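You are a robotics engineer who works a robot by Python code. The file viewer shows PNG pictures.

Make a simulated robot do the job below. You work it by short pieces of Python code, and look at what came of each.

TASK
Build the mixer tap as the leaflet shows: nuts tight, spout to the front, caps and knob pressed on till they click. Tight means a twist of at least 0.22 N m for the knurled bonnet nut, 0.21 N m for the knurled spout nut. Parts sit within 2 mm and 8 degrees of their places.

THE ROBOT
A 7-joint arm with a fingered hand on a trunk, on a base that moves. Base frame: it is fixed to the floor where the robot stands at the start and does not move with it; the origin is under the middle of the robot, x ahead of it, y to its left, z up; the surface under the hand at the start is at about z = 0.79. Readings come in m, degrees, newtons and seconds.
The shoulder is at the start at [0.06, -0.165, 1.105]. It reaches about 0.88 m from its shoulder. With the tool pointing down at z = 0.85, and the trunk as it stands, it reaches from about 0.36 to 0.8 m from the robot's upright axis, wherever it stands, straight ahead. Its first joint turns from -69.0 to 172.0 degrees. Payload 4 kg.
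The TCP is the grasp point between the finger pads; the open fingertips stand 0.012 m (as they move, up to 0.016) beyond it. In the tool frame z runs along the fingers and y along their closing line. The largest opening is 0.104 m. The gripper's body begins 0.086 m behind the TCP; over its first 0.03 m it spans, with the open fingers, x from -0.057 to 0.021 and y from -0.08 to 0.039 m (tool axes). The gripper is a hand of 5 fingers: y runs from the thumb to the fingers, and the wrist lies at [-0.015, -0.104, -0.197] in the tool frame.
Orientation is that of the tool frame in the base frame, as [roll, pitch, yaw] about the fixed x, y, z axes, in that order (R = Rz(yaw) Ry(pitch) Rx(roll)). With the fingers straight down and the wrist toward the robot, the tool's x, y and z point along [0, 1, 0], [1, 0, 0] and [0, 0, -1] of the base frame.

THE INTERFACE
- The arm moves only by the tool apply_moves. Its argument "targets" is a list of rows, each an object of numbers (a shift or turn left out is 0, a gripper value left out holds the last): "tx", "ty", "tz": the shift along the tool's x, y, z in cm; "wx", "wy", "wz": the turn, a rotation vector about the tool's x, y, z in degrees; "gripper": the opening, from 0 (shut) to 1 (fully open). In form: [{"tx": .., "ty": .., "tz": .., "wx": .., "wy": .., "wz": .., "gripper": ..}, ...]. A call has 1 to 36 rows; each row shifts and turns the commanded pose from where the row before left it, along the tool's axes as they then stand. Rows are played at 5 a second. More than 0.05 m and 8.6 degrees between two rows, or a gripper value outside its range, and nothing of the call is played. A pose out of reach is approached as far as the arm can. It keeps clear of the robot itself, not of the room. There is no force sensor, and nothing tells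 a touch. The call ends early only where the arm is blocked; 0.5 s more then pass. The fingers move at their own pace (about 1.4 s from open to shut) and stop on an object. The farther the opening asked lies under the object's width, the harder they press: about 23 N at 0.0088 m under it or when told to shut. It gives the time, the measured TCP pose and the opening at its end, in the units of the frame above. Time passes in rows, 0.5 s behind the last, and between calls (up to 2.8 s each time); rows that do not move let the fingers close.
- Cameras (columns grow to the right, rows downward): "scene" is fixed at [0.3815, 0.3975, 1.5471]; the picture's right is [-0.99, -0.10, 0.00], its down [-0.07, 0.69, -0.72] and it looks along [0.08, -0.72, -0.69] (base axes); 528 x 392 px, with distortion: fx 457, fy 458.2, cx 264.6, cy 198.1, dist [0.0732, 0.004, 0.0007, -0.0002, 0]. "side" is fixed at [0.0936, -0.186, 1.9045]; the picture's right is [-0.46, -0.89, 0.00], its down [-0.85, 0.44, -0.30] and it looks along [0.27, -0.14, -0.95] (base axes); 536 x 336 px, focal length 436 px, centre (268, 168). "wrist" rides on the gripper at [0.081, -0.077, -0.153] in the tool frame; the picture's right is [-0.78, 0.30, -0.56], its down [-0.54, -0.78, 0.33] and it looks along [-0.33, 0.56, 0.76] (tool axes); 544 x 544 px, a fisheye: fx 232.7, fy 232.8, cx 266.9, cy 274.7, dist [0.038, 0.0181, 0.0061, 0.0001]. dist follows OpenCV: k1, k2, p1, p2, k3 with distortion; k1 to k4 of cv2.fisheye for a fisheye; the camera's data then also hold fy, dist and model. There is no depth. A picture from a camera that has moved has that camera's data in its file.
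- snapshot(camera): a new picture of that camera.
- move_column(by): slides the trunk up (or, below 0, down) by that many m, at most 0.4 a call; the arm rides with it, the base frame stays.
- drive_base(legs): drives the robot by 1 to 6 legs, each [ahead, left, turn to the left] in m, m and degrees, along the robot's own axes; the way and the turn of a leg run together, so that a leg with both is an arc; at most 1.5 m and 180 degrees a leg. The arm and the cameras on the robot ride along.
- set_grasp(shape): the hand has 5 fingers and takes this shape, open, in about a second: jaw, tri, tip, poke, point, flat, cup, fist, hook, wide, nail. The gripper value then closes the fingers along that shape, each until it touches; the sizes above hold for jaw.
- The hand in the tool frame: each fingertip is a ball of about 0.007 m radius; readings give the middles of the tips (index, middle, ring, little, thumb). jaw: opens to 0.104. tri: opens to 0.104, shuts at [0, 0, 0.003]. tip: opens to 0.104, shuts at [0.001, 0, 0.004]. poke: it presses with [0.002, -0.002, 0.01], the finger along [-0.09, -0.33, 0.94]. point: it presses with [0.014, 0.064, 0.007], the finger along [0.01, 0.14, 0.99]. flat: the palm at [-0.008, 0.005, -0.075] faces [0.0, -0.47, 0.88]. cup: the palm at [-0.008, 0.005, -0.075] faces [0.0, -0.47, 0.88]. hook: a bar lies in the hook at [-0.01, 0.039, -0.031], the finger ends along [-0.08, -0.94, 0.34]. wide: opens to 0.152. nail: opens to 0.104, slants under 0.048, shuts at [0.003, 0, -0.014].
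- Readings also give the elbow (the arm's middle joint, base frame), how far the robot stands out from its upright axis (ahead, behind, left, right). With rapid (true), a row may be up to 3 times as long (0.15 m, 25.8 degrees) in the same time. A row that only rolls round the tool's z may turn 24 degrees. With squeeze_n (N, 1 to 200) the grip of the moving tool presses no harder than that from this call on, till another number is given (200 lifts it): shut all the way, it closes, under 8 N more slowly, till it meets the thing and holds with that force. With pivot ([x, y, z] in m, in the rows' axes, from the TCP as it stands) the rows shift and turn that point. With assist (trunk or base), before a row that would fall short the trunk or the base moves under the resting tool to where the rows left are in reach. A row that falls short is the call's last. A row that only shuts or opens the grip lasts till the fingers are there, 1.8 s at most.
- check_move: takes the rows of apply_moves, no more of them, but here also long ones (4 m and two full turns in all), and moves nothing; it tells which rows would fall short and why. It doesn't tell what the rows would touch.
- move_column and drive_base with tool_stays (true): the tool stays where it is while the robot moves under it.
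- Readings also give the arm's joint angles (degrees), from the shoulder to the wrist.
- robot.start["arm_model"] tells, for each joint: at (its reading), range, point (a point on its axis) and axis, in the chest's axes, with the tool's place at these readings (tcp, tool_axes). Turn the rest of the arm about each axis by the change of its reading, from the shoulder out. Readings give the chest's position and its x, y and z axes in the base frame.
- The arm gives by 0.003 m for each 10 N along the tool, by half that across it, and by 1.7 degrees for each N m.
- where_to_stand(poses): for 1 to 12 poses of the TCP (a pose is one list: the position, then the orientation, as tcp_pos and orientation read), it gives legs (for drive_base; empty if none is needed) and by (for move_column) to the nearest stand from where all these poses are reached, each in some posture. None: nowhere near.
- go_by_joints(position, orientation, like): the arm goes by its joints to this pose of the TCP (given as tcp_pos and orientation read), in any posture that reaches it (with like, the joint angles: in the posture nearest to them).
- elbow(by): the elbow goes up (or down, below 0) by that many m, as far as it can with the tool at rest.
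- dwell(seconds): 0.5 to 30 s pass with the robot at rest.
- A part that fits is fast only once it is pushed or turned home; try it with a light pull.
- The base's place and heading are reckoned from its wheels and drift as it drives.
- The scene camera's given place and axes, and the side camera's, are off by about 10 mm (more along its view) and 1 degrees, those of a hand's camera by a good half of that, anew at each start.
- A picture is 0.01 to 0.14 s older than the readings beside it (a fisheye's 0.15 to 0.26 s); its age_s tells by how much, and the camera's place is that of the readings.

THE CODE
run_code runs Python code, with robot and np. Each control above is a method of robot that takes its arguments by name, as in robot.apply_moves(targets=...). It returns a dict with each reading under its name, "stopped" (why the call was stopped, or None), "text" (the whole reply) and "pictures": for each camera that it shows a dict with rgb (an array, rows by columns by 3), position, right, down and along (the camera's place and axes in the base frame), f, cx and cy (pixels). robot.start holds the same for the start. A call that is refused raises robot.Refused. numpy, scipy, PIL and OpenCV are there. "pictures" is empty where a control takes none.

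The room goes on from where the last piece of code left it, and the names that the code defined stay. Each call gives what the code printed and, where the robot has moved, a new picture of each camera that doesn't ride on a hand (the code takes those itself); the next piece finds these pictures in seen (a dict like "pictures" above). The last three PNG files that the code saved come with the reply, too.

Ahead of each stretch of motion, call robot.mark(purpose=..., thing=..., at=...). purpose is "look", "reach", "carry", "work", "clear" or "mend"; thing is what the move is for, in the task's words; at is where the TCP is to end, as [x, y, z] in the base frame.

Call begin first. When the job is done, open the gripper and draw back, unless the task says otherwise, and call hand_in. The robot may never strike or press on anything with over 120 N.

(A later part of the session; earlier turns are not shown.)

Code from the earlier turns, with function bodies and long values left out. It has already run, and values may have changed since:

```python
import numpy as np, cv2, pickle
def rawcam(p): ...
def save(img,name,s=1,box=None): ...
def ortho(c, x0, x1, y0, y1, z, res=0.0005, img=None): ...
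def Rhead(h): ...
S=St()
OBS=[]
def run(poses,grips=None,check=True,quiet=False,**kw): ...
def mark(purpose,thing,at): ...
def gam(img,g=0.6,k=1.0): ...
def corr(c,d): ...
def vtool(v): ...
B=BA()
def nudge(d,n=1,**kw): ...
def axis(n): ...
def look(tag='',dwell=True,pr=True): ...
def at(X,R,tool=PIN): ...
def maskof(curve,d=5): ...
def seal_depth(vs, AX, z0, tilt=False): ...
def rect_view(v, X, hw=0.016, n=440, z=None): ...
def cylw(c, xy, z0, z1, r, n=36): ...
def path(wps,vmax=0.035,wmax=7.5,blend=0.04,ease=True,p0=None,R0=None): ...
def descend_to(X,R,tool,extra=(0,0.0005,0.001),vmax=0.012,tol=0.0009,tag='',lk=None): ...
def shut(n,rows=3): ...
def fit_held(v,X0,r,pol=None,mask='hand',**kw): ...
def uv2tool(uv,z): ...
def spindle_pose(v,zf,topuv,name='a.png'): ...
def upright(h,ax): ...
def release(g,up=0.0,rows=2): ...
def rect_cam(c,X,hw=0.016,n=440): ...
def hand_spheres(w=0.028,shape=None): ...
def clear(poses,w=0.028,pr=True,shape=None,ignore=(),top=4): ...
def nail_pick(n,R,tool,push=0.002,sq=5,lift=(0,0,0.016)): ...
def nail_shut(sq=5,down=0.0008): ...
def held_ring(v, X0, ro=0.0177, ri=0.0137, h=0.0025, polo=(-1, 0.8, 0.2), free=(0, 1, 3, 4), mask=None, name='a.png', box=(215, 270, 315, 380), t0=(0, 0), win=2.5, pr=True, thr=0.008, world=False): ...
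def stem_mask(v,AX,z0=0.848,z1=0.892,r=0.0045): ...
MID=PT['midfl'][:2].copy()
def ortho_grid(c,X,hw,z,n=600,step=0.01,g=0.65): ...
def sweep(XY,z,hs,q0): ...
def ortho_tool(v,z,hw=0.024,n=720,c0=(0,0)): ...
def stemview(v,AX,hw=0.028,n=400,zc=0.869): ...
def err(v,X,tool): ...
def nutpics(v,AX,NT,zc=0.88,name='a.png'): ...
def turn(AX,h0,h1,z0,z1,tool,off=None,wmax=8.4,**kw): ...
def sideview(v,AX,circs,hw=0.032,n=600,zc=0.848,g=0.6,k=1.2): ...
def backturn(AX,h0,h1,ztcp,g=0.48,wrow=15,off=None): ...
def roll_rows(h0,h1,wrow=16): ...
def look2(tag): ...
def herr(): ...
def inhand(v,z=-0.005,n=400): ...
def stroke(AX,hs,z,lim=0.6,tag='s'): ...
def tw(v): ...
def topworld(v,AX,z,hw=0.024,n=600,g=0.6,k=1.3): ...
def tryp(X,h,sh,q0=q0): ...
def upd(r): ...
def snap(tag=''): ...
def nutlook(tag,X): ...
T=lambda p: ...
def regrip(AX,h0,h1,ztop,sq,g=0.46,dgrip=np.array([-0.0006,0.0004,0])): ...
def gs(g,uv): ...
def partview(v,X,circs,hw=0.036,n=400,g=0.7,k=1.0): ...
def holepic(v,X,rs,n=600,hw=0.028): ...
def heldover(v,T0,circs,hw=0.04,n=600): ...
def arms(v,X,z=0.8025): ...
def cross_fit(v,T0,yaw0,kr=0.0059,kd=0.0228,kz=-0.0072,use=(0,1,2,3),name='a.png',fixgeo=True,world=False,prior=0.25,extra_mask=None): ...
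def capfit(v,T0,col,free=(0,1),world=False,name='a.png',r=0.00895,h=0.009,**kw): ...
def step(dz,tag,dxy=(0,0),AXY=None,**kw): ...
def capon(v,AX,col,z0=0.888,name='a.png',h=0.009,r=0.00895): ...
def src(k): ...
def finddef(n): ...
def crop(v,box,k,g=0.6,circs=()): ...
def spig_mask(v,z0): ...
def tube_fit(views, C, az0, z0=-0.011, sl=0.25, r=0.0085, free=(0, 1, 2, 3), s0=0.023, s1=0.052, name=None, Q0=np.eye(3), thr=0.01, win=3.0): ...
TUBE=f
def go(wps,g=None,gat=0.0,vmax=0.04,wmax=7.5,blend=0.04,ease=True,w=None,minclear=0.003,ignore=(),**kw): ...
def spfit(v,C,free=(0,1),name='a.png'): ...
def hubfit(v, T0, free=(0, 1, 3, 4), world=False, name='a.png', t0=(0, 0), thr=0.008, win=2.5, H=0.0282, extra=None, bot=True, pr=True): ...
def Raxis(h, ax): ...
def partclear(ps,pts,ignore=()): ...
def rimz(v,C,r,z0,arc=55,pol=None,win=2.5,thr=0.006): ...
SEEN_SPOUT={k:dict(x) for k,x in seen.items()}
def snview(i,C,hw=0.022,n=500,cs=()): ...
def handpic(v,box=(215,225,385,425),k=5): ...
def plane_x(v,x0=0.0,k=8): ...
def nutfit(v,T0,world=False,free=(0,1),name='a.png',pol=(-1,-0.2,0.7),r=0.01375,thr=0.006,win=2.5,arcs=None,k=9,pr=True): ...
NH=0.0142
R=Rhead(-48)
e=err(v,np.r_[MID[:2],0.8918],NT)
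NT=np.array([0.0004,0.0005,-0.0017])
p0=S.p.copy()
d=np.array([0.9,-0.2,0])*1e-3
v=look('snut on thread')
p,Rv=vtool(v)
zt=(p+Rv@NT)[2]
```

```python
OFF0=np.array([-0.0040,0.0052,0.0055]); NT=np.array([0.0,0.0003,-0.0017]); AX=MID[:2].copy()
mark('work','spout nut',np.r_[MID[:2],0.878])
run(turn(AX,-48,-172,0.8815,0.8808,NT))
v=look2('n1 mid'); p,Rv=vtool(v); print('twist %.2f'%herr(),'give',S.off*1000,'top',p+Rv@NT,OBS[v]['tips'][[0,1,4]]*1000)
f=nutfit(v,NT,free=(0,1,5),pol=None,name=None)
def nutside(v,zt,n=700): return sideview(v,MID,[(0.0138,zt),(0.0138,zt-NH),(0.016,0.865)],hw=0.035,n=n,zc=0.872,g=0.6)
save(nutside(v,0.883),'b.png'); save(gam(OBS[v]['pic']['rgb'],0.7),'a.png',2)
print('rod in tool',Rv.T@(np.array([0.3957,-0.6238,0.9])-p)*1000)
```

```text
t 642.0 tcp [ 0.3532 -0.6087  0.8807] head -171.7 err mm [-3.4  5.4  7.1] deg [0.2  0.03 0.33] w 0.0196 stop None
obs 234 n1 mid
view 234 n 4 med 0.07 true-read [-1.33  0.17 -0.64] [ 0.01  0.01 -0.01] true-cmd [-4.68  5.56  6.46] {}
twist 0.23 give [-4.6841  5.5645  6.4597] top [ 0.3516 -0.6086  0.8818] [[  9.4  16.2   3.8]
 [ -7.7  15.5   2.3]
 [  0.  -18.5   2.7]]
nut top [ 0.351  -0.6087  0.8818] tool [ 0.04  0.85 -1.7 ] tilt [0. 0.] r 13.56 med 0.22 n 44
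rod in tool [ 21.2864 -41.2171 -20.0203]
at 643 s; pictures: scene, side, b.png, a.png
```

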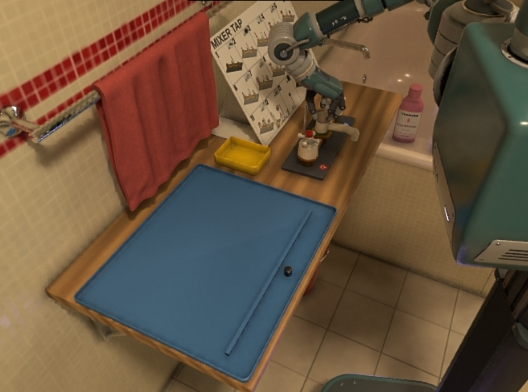

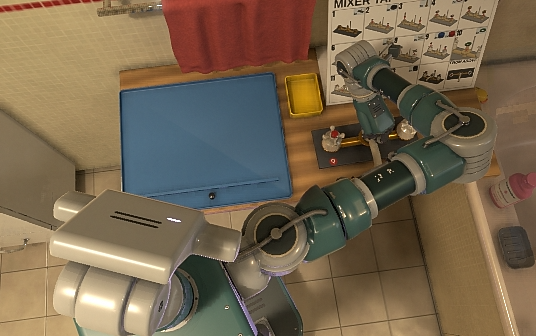

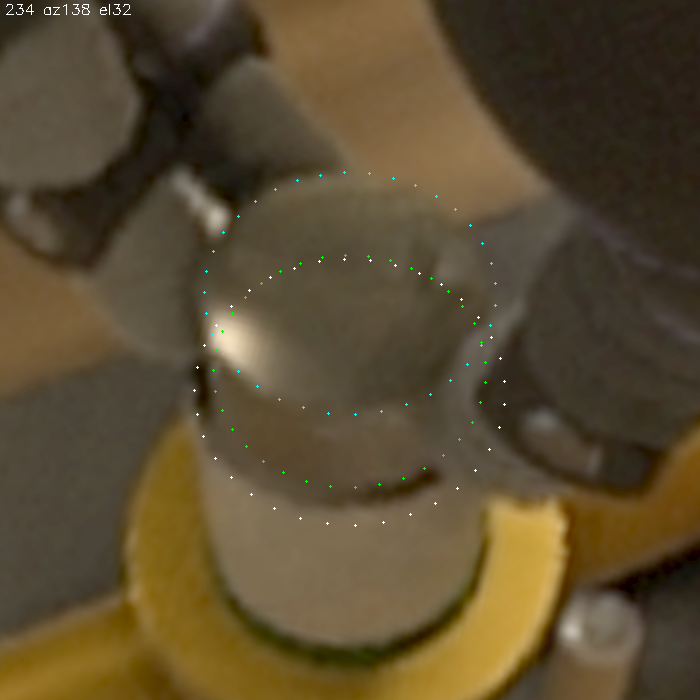

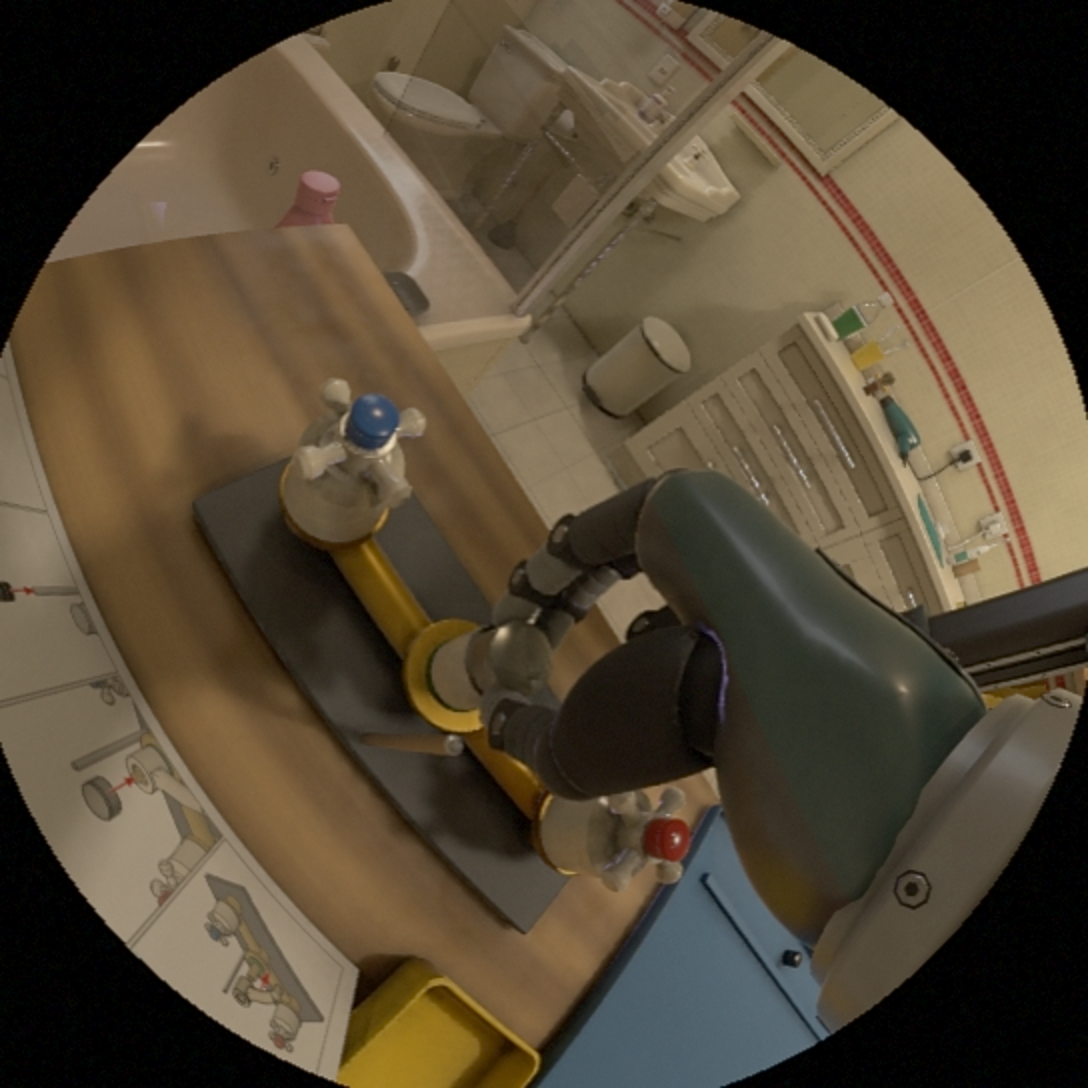

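```python
run(turn(AX,-172,-300,0.8805,0.8798,NT))
v=look2('n1 end'); p,Rv=vtool(v); print('twist %.2f'%herr(),'give',S.off*1000,'top',p+Rv@NT,OBS[v]['tips'][[0,1,4]]*1000,S.last['joint angles'])
f=nutfit(v,NT,free=(0,1,5),pol=None,name=None)
save(nutside(v,0.882),'b.png'); save(gam(OBS[v]['pic']['rgb'],0.7),'a.png',2)
t=tube_fit([v],np.r_[MID[:2],0.865],162.3,TUBE['z0'],TUBE['sl'],TUBE['r'],free=(0,),name='c.png')
```

```text
t 646.6 tcp [ 0.3546 -0.609   0.8786] head 60.2 err mm [-1.5  5.4  6. ] deg [ 0.4  -0.11  0.23] w 0.0205 stop None
obs 235 n1 end
view 235 n 14 med 0.05 true-read [-1.47 -0.33  0.88] [ 0.03  0.07 -0.05] true-cmd [-2.97  5.06  6.88] {'C': [-0.1, -0.0]}
twist 0.23 give [-2.9747  5.0631  6.8819] top [ 0.3533 -0.6091  0.8812] [[  7.5  15.7   3.7]
 [ -7.7  15.5   2.3]
 [  0.2 -17.7   1.8]] [80.4, 108.3, -114.7, 83.1, -39.2, 63.4, 69.6]
nut top [ 0.3534 -0.6088  0.8812] tool [ 0.02  0.59 -1.7 ] tilt [0. 0.] r 13.75 med 0.20 n 43
{'az': 162.5086, 'z0': -0.0112, 'sl': 0.1564, 'r': 0.0092, 'med': 0.146, 'n': 28.0}
at 647 s; pictures: scene, side, b.png, a.png, c.png
```

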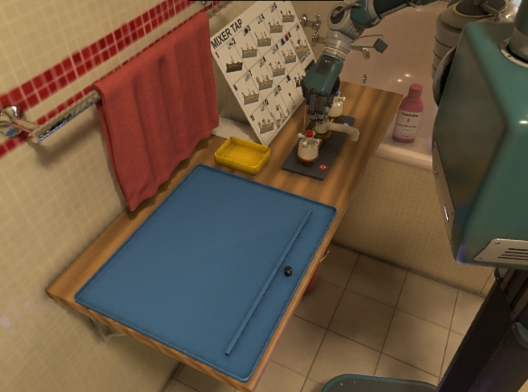

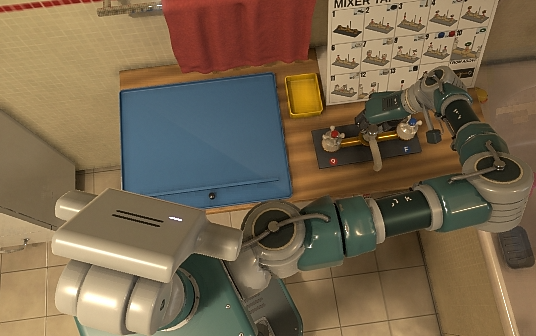

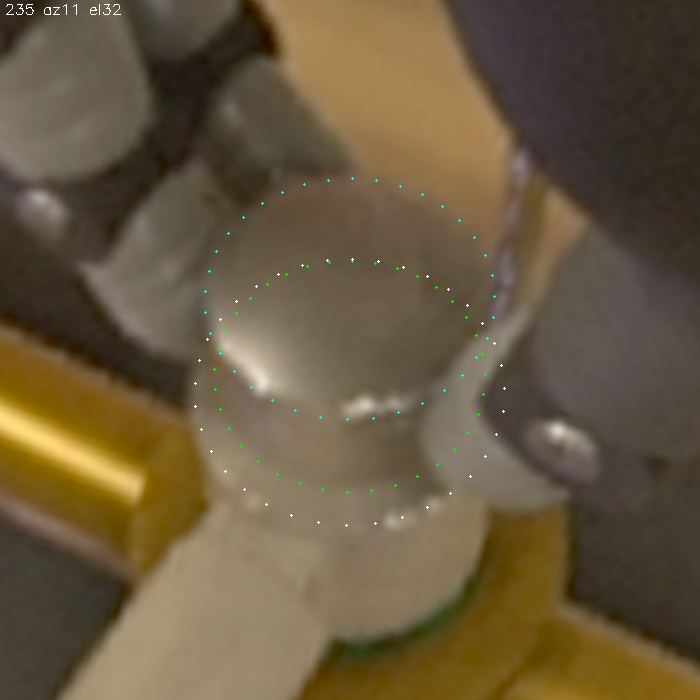

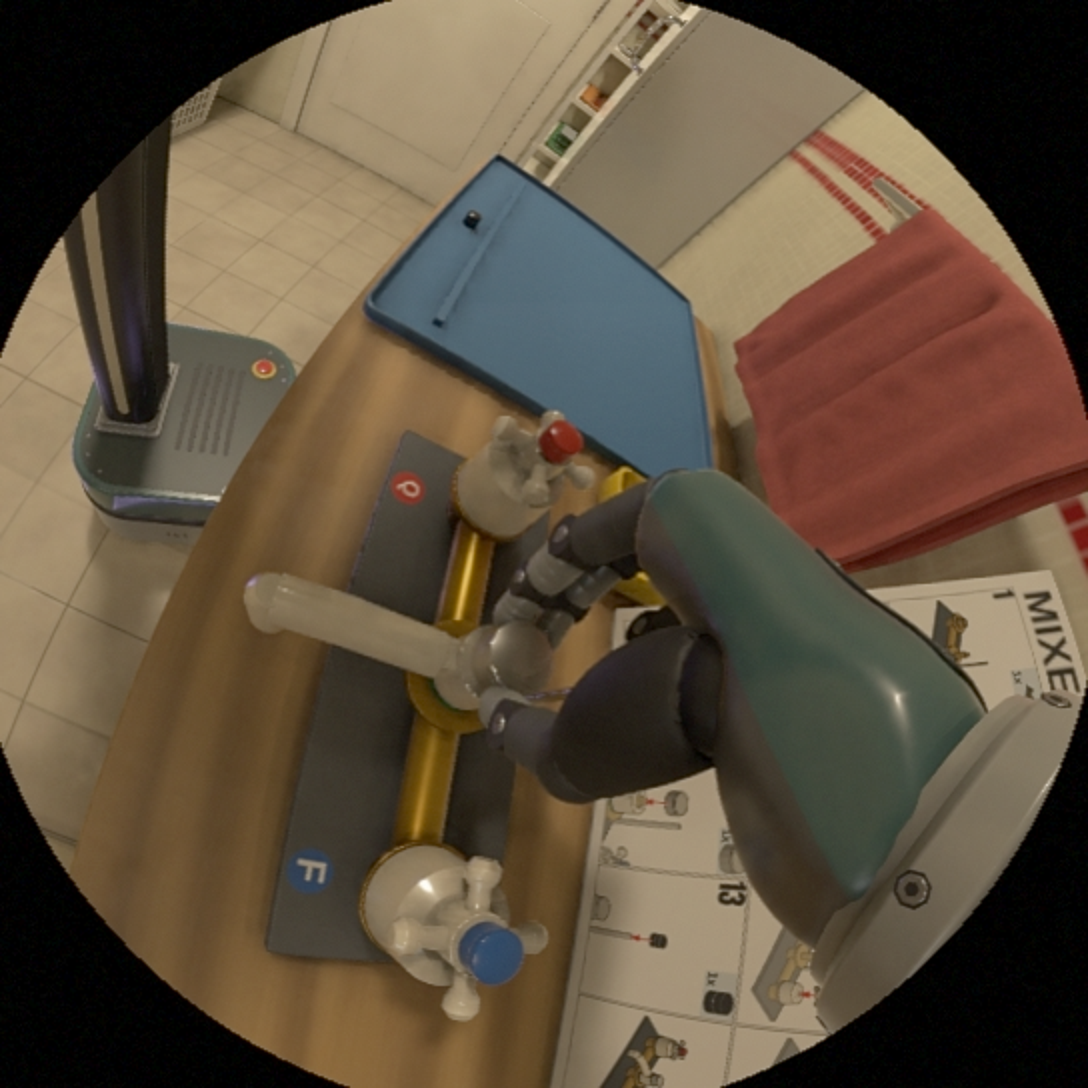

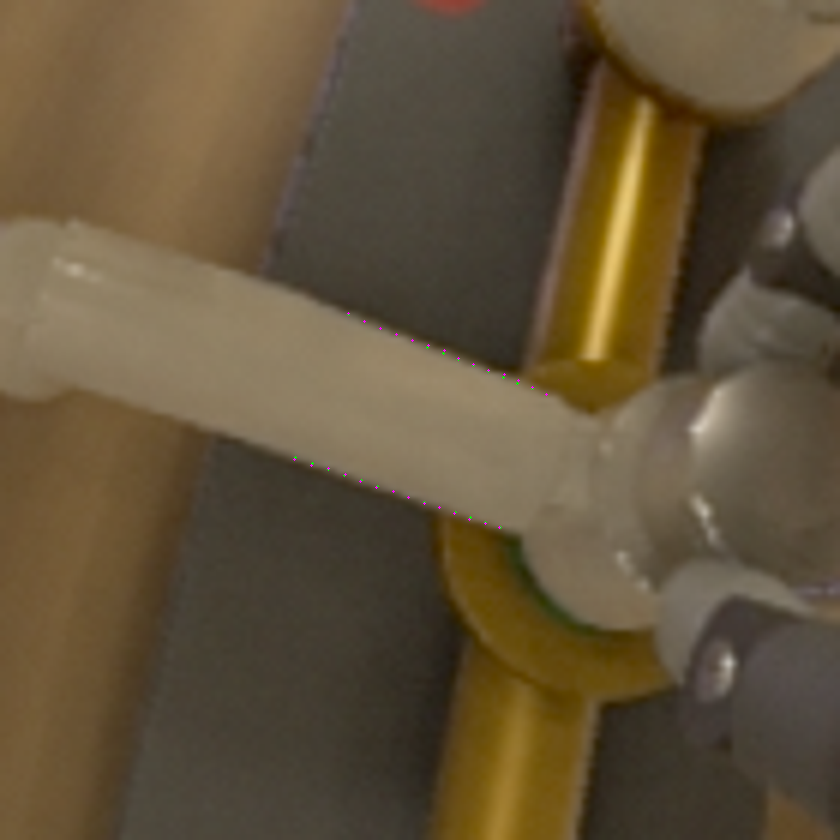

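```python
def regrip2(h0,h1,ztop,sq,g=0.34,lift=0.019,lookup=False):
    pl=np.r_[AX,ztop-0.0017]-OFF0; pu=pl+[0,0,lift]
    ps=[(pl,Rhead(h0))]*3; gs_=[g,None,None]
    ps+=[(pl+[0,0,lift*k],Rhead(h0+d)) for k,d in ((0.25,4),(0.7,12),(1,20))]
    hs=h0+20+(h1-20-h0-20)*np.arange(1,12)/11; ps+=[(pu,Rhead(h)) for h in hs]
    ps+=[(pl+[0,0,lift*k],Rhead(h1-d)) for k,d in ((0.7,12),(0.25,4))]
    p2=np.r_[AX,ztop]-Rhead(h1)@NT-OFF0; ps+=[(p2,Rhead(h1))]
    gs_+=[None]*(len(ps)-3)
    clear([(p+OFF0,Q) for p,Q in ps],0.035,top=3,ignore=('spig','spigtip'))
    run(ps,gs_,squeeze_n=200,quiet=True)
    if lookup: return
    run([(p2,S.R)]*2,[0.0,None],check=False,squeeze_n=sq,quiet=True)
OFF0=np.array([-0.0038,0.0052,0.0055])
regrip2(-300,-55,0.8815,10,lookup=True)
v=look('n2 open'); p,Rv=vtool(v); print('give',S.off*1000,'tcp',p,OBS[v]['tips'][[0,1,4]]*1000)
f=nutfit(v,np.r_[AX,0.8818],world=True,free=(2,5),pol=None,name=None)
save(np.hstack([nutside(233,0.8835),nutside(v,0.882)]),'b.png')
```

```text
{'hub': (0.0065, 'tipT'), 'arm0': (0.0085, 'tipT'), 'rod': (0.0093, 'IP')}
obs 236 n2 open
view 236 n 69 med 0.05 true-read [-0.39  0.61  0.31] [ 0.01  0.06 -0.11] true-cmd [-4.17  6.2   6.71] {}
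give [-4.1727  6.1993  6.7055] tcp [ 0.3517 -0.6077  0.881 ] [[  7.9  24.5   3.8]
 [ -7.9  25.1   4.2]
 [ -0.1 -26.    3.9]]
nut top [ 0.3522 -0.609   0.8827] tool [-0.26  1.33 -1.71] tilt [0. 0.] r 13.72 med 0.20 n 68
at 652 s; pictures: scene, side, b.png
```

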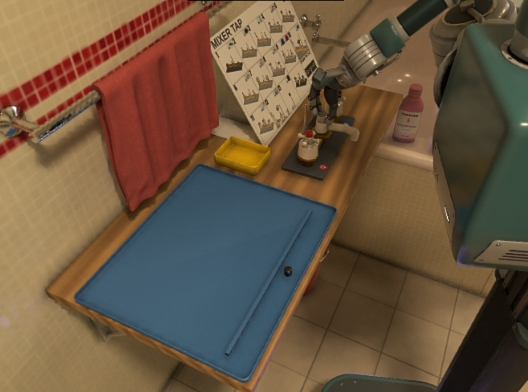

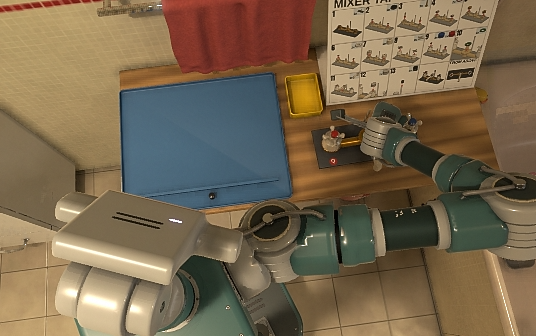

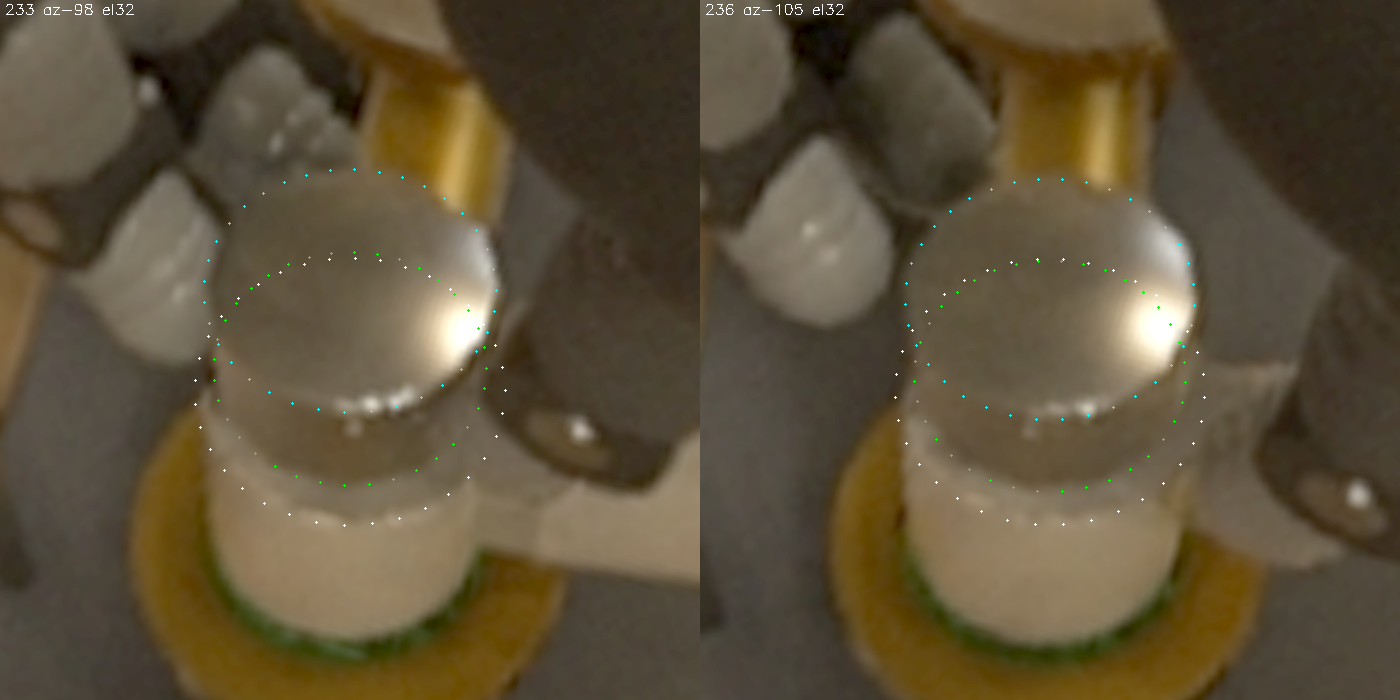

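```python
OFF0=np.array([-0.0039,0.0055,0.006])
def endlook(tag,zt):
    v=look2(tag); p,Rv=vtool(v); print('twist %.2f'%herr(),'give',(S.off*1000).round(1),'tcp',p.round(4),(OBS[v]['tips'][[0,1,4]]*1000).round(1).tolist())
    f=nutfit(v,np.r_[AX,zt],world=True,free=(2,5),pol=None,name=None)
    t=tube_fit([v],np.r_[MID[:2],0.865],162.3,TUBE['z0'],TUBE['sl'],TUBE['r'],free=(0,),name='c.png',win=4)
    return v
p2=np.r_[AX,0.8826]-S.R@NT-OFF0
run([(p2,S.R)]*2,[0.0,None],check=False,squeeze_n=10,quiet=True)
run(turn(AX,-55,-305,0.8816,0.8806,NT))
v=endlook('n2 end',0.8815)
save(np.hstack([nutside(235,0.8826),nutside(v,0.8816)]),'b.png')
```

```text
t 660.2 tcp [ 0.3526 -0.6095  0.8792] head 55.4 err mm [-3.4  5.2  6.3] deg [ 0.44 -0.06  0.43] w 0.0201 stop None
obs 237 n2 end
view 237 n 15 med 0.06 true-read [-0.43  0.47  0.8 ] [ 0.05  0.06 -0.15] true-cmd [-3.71  5.64  7.1 ] {'C': [-0.1, -0.1]}
twist 0.53 give [-3.7  5.6  7.1] tcp [ 0.3523 -0.6091  0.88  ] [[9.0, 16.1, 4.3], [-9.4, 17.1, 4.0], [1.0, -18.0, 3.4]]
nut top [ 0.3522 -0.609   0.8823] tool [ 0.08  0.09 -2.28] tilt [0. 0.] r 13.75 med 0.22 n 44
{'az': 162.5691, 'z0': -0.0112, 'sl': 0.1564, 'r': 0.0092, 'med': 0.1836, 'n': 28.0}
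at 661 s; pictures: scene, side, c.png, b.png
```

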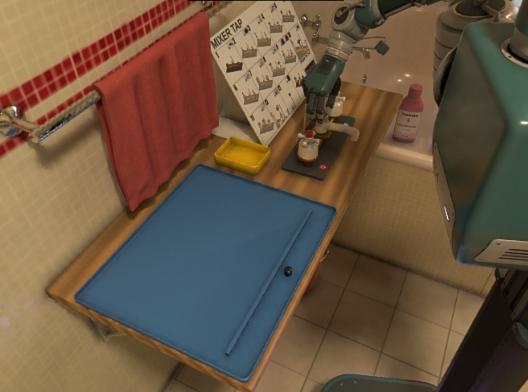

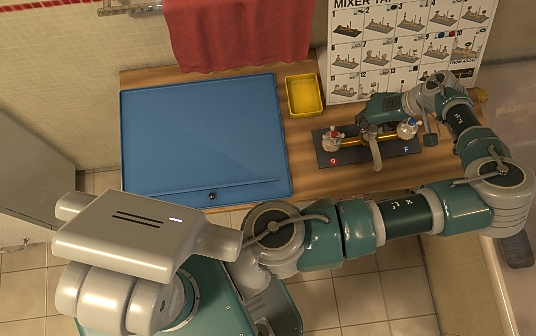

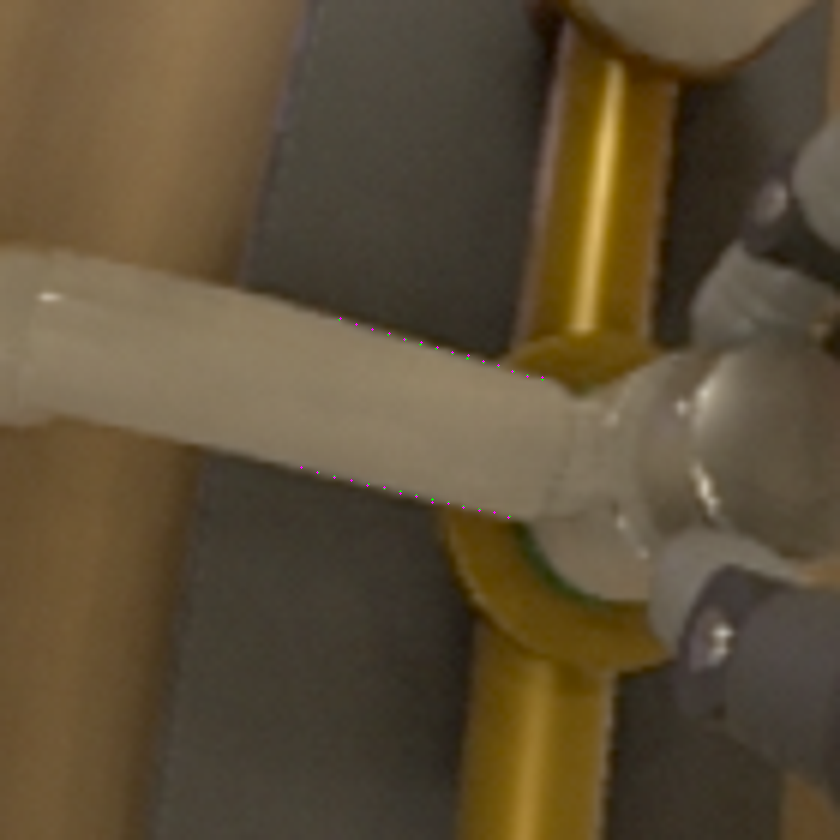

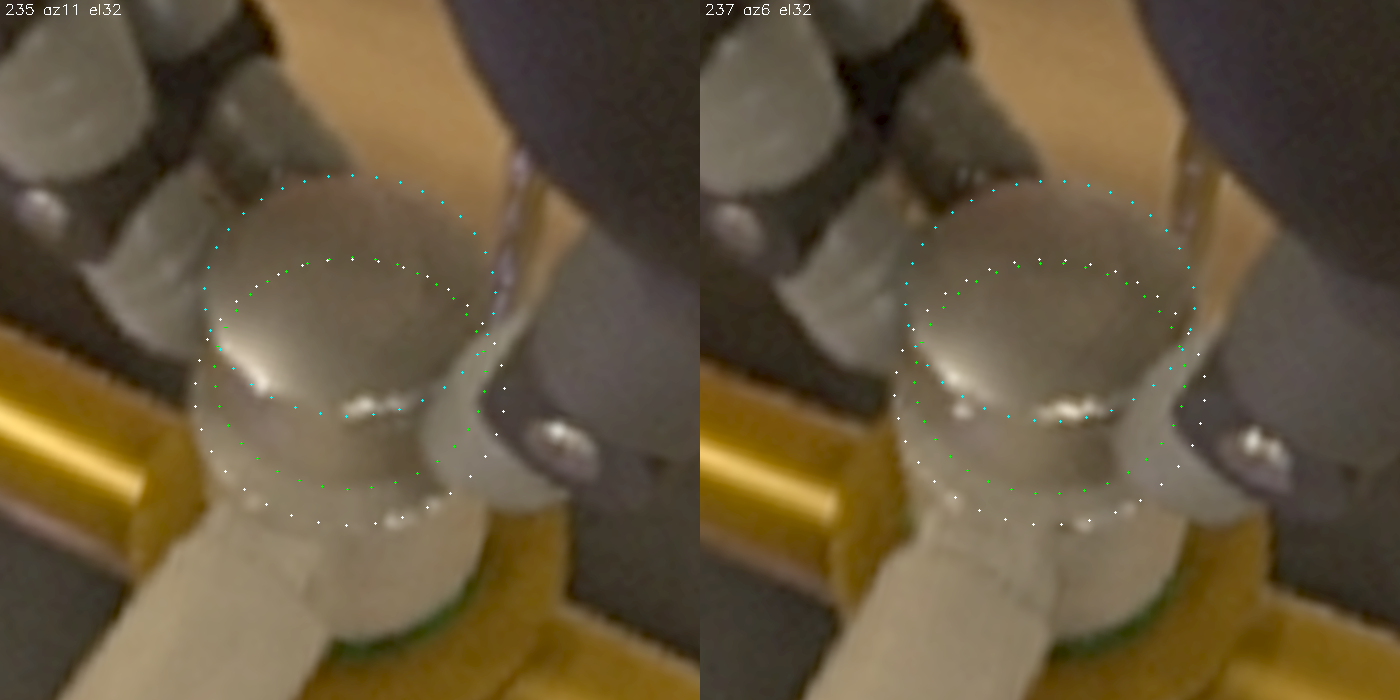

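```python
def cycle(tag,zt,hs,sq=10,lim=0.75,h0=-305,g=0.34):
    regrip2(h0,hs[0],zt,sq,g=g,lookup=True)
    v=look(tag+' open',pr=False); f=nutfit(v,np.r_[AX,zt],world=True,free=(2,5),pol=None,name=None); vo=v
    p2=np.r_[AX,zt]-S.R@NT-OFF0
    run([(p2,S.R)]*2,[0.0,None],check=False,squeeze_n=sq,quiet=True)
    z=zt-0.0008
    for a,b in zip(hs[:-1],hs[1:]):
        dz=abs(b-a)/360*0.0013; run(turn(AX,a,b,z,z-dz,NT),quiet=True); z-=dz
        print(b,'twist %.2f'%herr(),np.round(np.array(S.last['fingertips'])[[0,1,4]]*1000,1).tolist()); S.h=b
        if herr()>lim: break
    return vo
vo=cycle('n3',0.8817,[-55,-305])
v=endlook('n3 end',0.881)
save(np.hstack([nutside(vo,0.8817),nutside(v,0.8808)]),'b.png')
```

```text
{'hub': (0.0067, 'tipT'), 'arm0': (0.0087, 'tipT'), 'rod': (0.0098, 'DIP0')}
obs 238 n3 open
nut top [ 0.3522 -0.609   0.8819] tool [-0.49  2.01 -1.33] tilt [0. 0.] r 13.80 med 0.28 n 70
-305 twist 0.23 [[9.8, 15.5, 4.0], [-7.8, 15.6, 4.3], [-0.8, -17.6, 2.4]]
obs 239 n3 end
view 239 n 15 med 0.06 true-read [-0.97  0.66  0.42] [ 0.07  0.08 -0.06] true-cmd [-4.15  5.64  7.52] {'C': [-0.1, -0.0]}
twist 0.13 give [-4.1  5.6  7.5] tcp [ 0.3518 -0.6091  0.8798] [[9.8, 15.5, 4.0], [-7.8, 15.6, 4.3], [-0.8, -17.6, 2.4]]
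nut top [ 0.3522 -0.609   0.8814] tool [-0.28  0.33 -1.58] tilt [0. 0.] r 13.77 med 0.24 n 42
{'az': 159.8203, 'z0': -0.0112, 'sl': 0.1564, 'r': 0.0092, 'med': 0.152, 'n': 28.0}
at 674 s; pictures: scene, side, c.png, b.png
```

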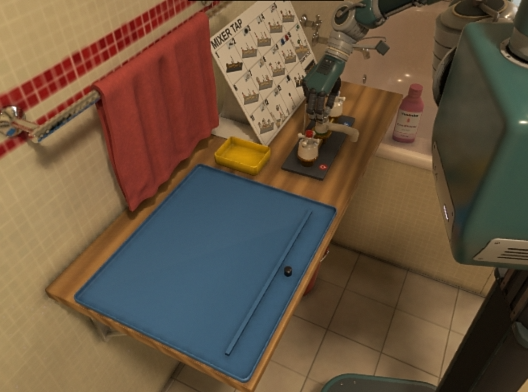

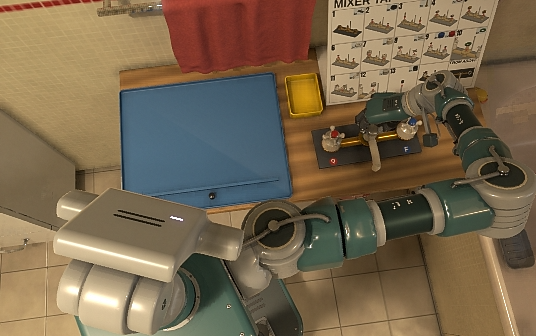

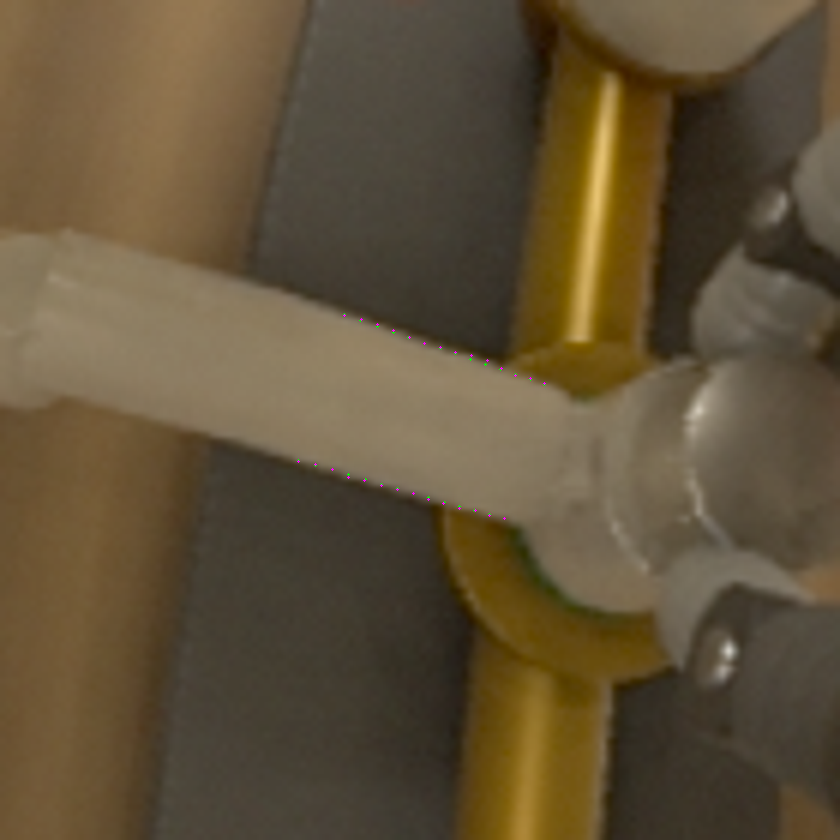

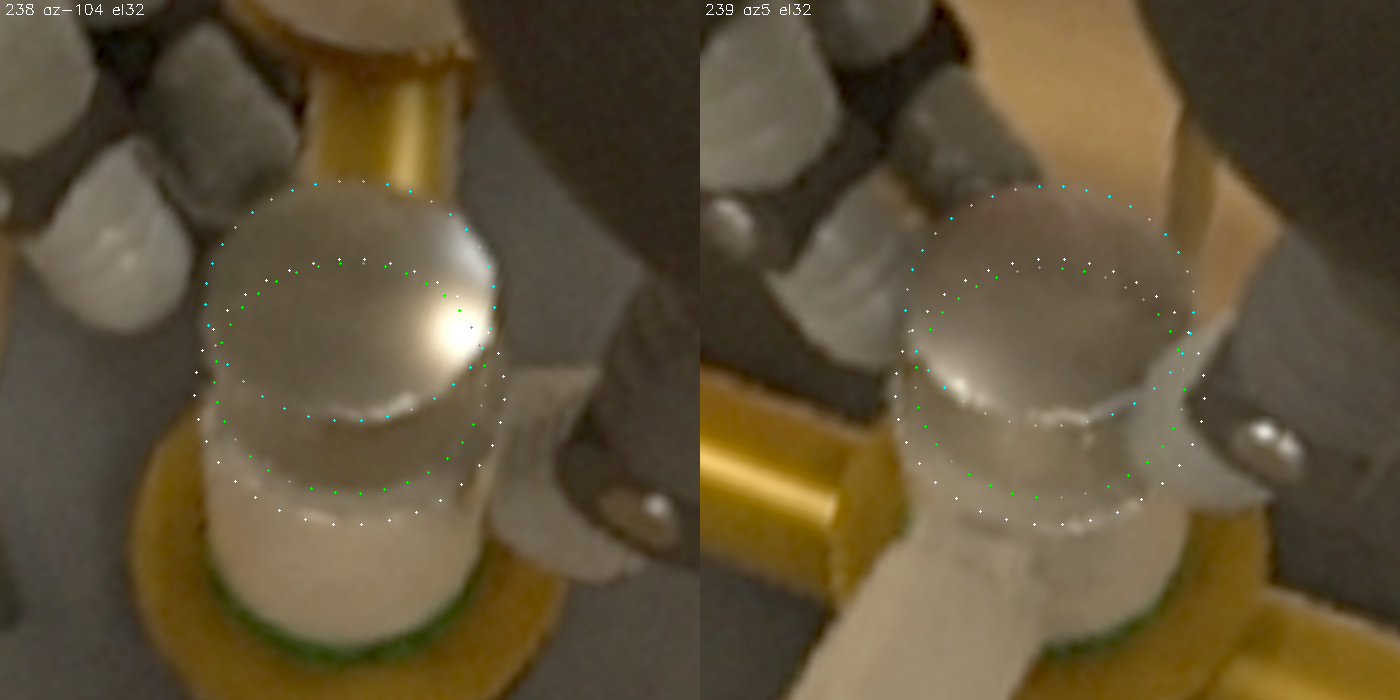

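```python
def spout_az(pic=None,cam='side',name=None):
    if pic is None: pic=robot.snapshot(camera=cam)['pictures'][cam]
    c=corr(rawcam(pic),B.dd if cam=='side' else B.ds); az=np.radians(np.arange(125,200,0.25)); rs=np.arange(0.056,0.088,0.002)
    P=np.array([[MID[0]+r*np.cos(a),MID[1]+r*np.sin(a),0.862] for r in rs for a in az]); uv=c.proj(P).astype(np.float32)
    im=cv2.remap(np.asarray(pic['rgb']).astype(np.float32),uv[:,0].reshape(len(rs),-1),uv[:,1].reshape(len(rs),-1),cv2.INTER_CUBIC)
    pr=im[...,2].mean(0); base=np.median(pr); w=np.clip(pr-(base+pr.max())/2,0,None); w=np.minimum(w,w.max()*0.4)
    if name: save(cv2.resize(np.clip(im,0,255).astype(np.uint8),None,fx=3,fy=10),name)
    return float(np.degrees((w*az).sum()/w.sum()))
print('start',spout_az(SEEN_SPOUT['side'],name='a.png'),spout_az(SEEN_SPOUT['scene'],'scene'),'now',spout_az(seen['side'],name='b.png'),spout_az(seen['scene'],'scene'),spout_az())
```

```text
start 160.42622231441803 163.2399716768877 now 158.30721086176254 161.78804886287276 158.31398829763103
at 674 s; pictures: a.png, b.png
```

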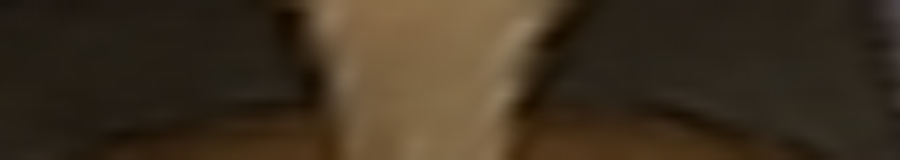

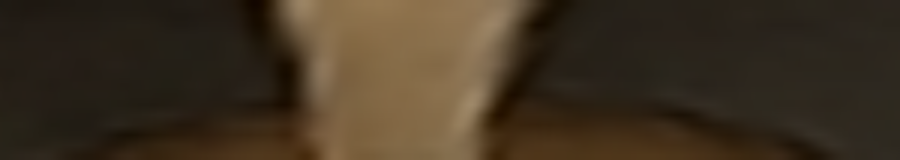

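```python
def cycle(tag,zt,hs,sq=10,lim=0.75,h0=-305,g=0.34,dlim=4,wmax=8.4):
    a0=spout_az()+2.0
    regrip2(h0,hs[0],zt,sq,g=g,lookup=True)
    v=look(tag+' open',pr=False); f=nutfit(v,np.r_[AX,zt],world=True,free=(2,5),pol=None,name=None); vo=v
    print('spout before %.1f after regrip %.1f'%(a0,spout_az()+2.0))
    p2=np.r_[AX,zt]-S.R@NT-OFF0
    run([(p2,S.R)]*2,[0.0,None],check=False,squeeze_n=sq,quiet=True)
    z=zt-0.0006
    for a,b in zip(hs[:-1],hs[1:]):
        dz=abs(b-a)/360*0.0012; run(turn(AX,a,b,z,z-dz,NT,wmax=wmax),quiet=True); z-=dz; az=spout_az()+2.0
        print(b,'twist %.2f spout %.1f'%(herr(),az),np.round(np.array(S.last['fingertips'])[[0,1,4]]*1000,1).tolist()); S.h=b
        if herr()>lim or abs(az-a0)>dlim: break
    return vo
vo=cycle('n4',0.881,[-55,-160,-305])
v=endlook('n4 end',0.8802)
save(np.hstack([nutside(vo,0.881),nutside(v,0.8802)]),'b.png')
```

```text
{'hub': (0.0061, 'tipT'), 'arm0': (0.0081, 'tipT'), 'rod': (0.0092, 'IP')}
obs 240 n4 open
nut top [ 0.3522 -0.609   0.8811] tool [0.52 1.31 1.45] tilt [0. 0.] r 13.72 med 0.20 n 72
spout before 160.3 after regrip 158.4
-160 twist 0.43 spout 155.5 [[9.0, 17.1, 4.0], [-8.0, 14.9, 3.0], [0.4, -19.3, 1.7]]
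obs 241 n4 end
view 241 n 13 med 0.06 true-read [ 0.14 -1.   -0.74] [-0.02  0.    0.07] true-cmd [-4.6   6.13  8.61] {}
twist 0.43 give [-4.6  6.1  8.6] tcp [ 0.3518 -0.6082  0.881 ] [[9.0, 17.1, 4.0], [-8.0, 14.9, 3.0], [0.4, -19.3, 1.7]]
nut top [ 0.3522 -0.609   0.8809] tool [ 0.83 -0.13  0.07] tilt [0. 0.] r 13.54 med 0.56 n 44
{'az': 161.2543, 'z0': -0.0112, 'sl': 0.1564, 'r': 0.0092, 'med': 0.2065, 'n': 7.0}
at 684 s; pictures: scene, side, c.png, b.png
```

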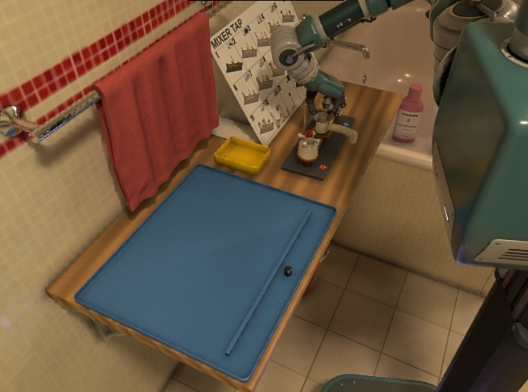

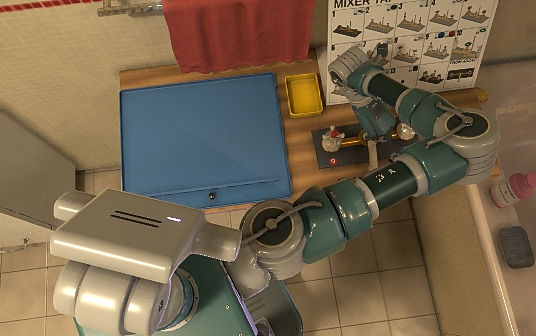

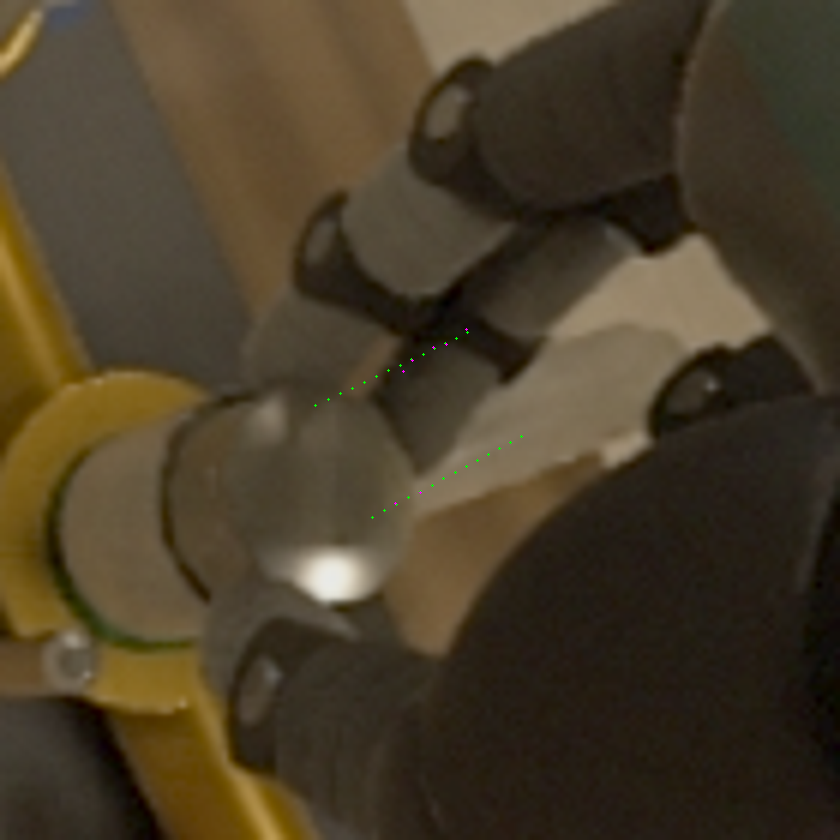

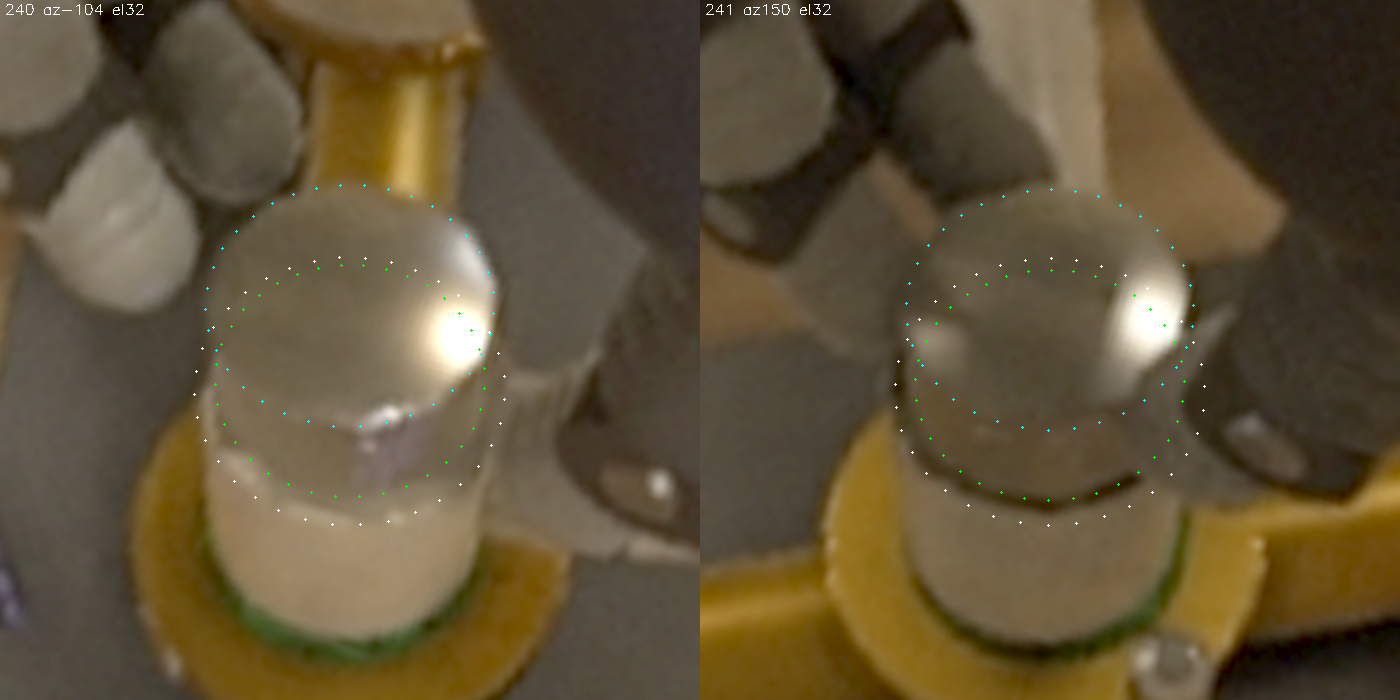

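```python
print(S.last['t'],spout_az(name='a.png')+2,spout_az(cam='scene')-0.8)
upd(robot.dwell(seconds=2))
print(S.last['t'],spout_az(name='b.png')+2,spout_az(cam='scene')-0.8)
im=[ortho(i,0.862,(0.32,-0.6),hw=0.075,n=600) for i in (239,240,241)]
for m in im:
    for a in (162.3,154.3,170.3):
        q=lambda r:(int(round(300+(MID[0]+r*np.cos(np.radians(a))-0.32)/0.075*300)),int(round(300-(MID[1]+r*np.sin(np.radians(a))+0.6)/0.075*300)))
        cv2.line(m,q(0.02),q(0.105),(0,255,255) if a==162.3 else (255,0,0),1)
save(gam(np.hstack(im),0.7),'c.png')
```

```text
684.4 155.47109704272128 156.48634748737697
686.4 155.49707882524604 156.78238306575437
at 686 s; pictures: scene, side, a.png, b.png, c.png
```

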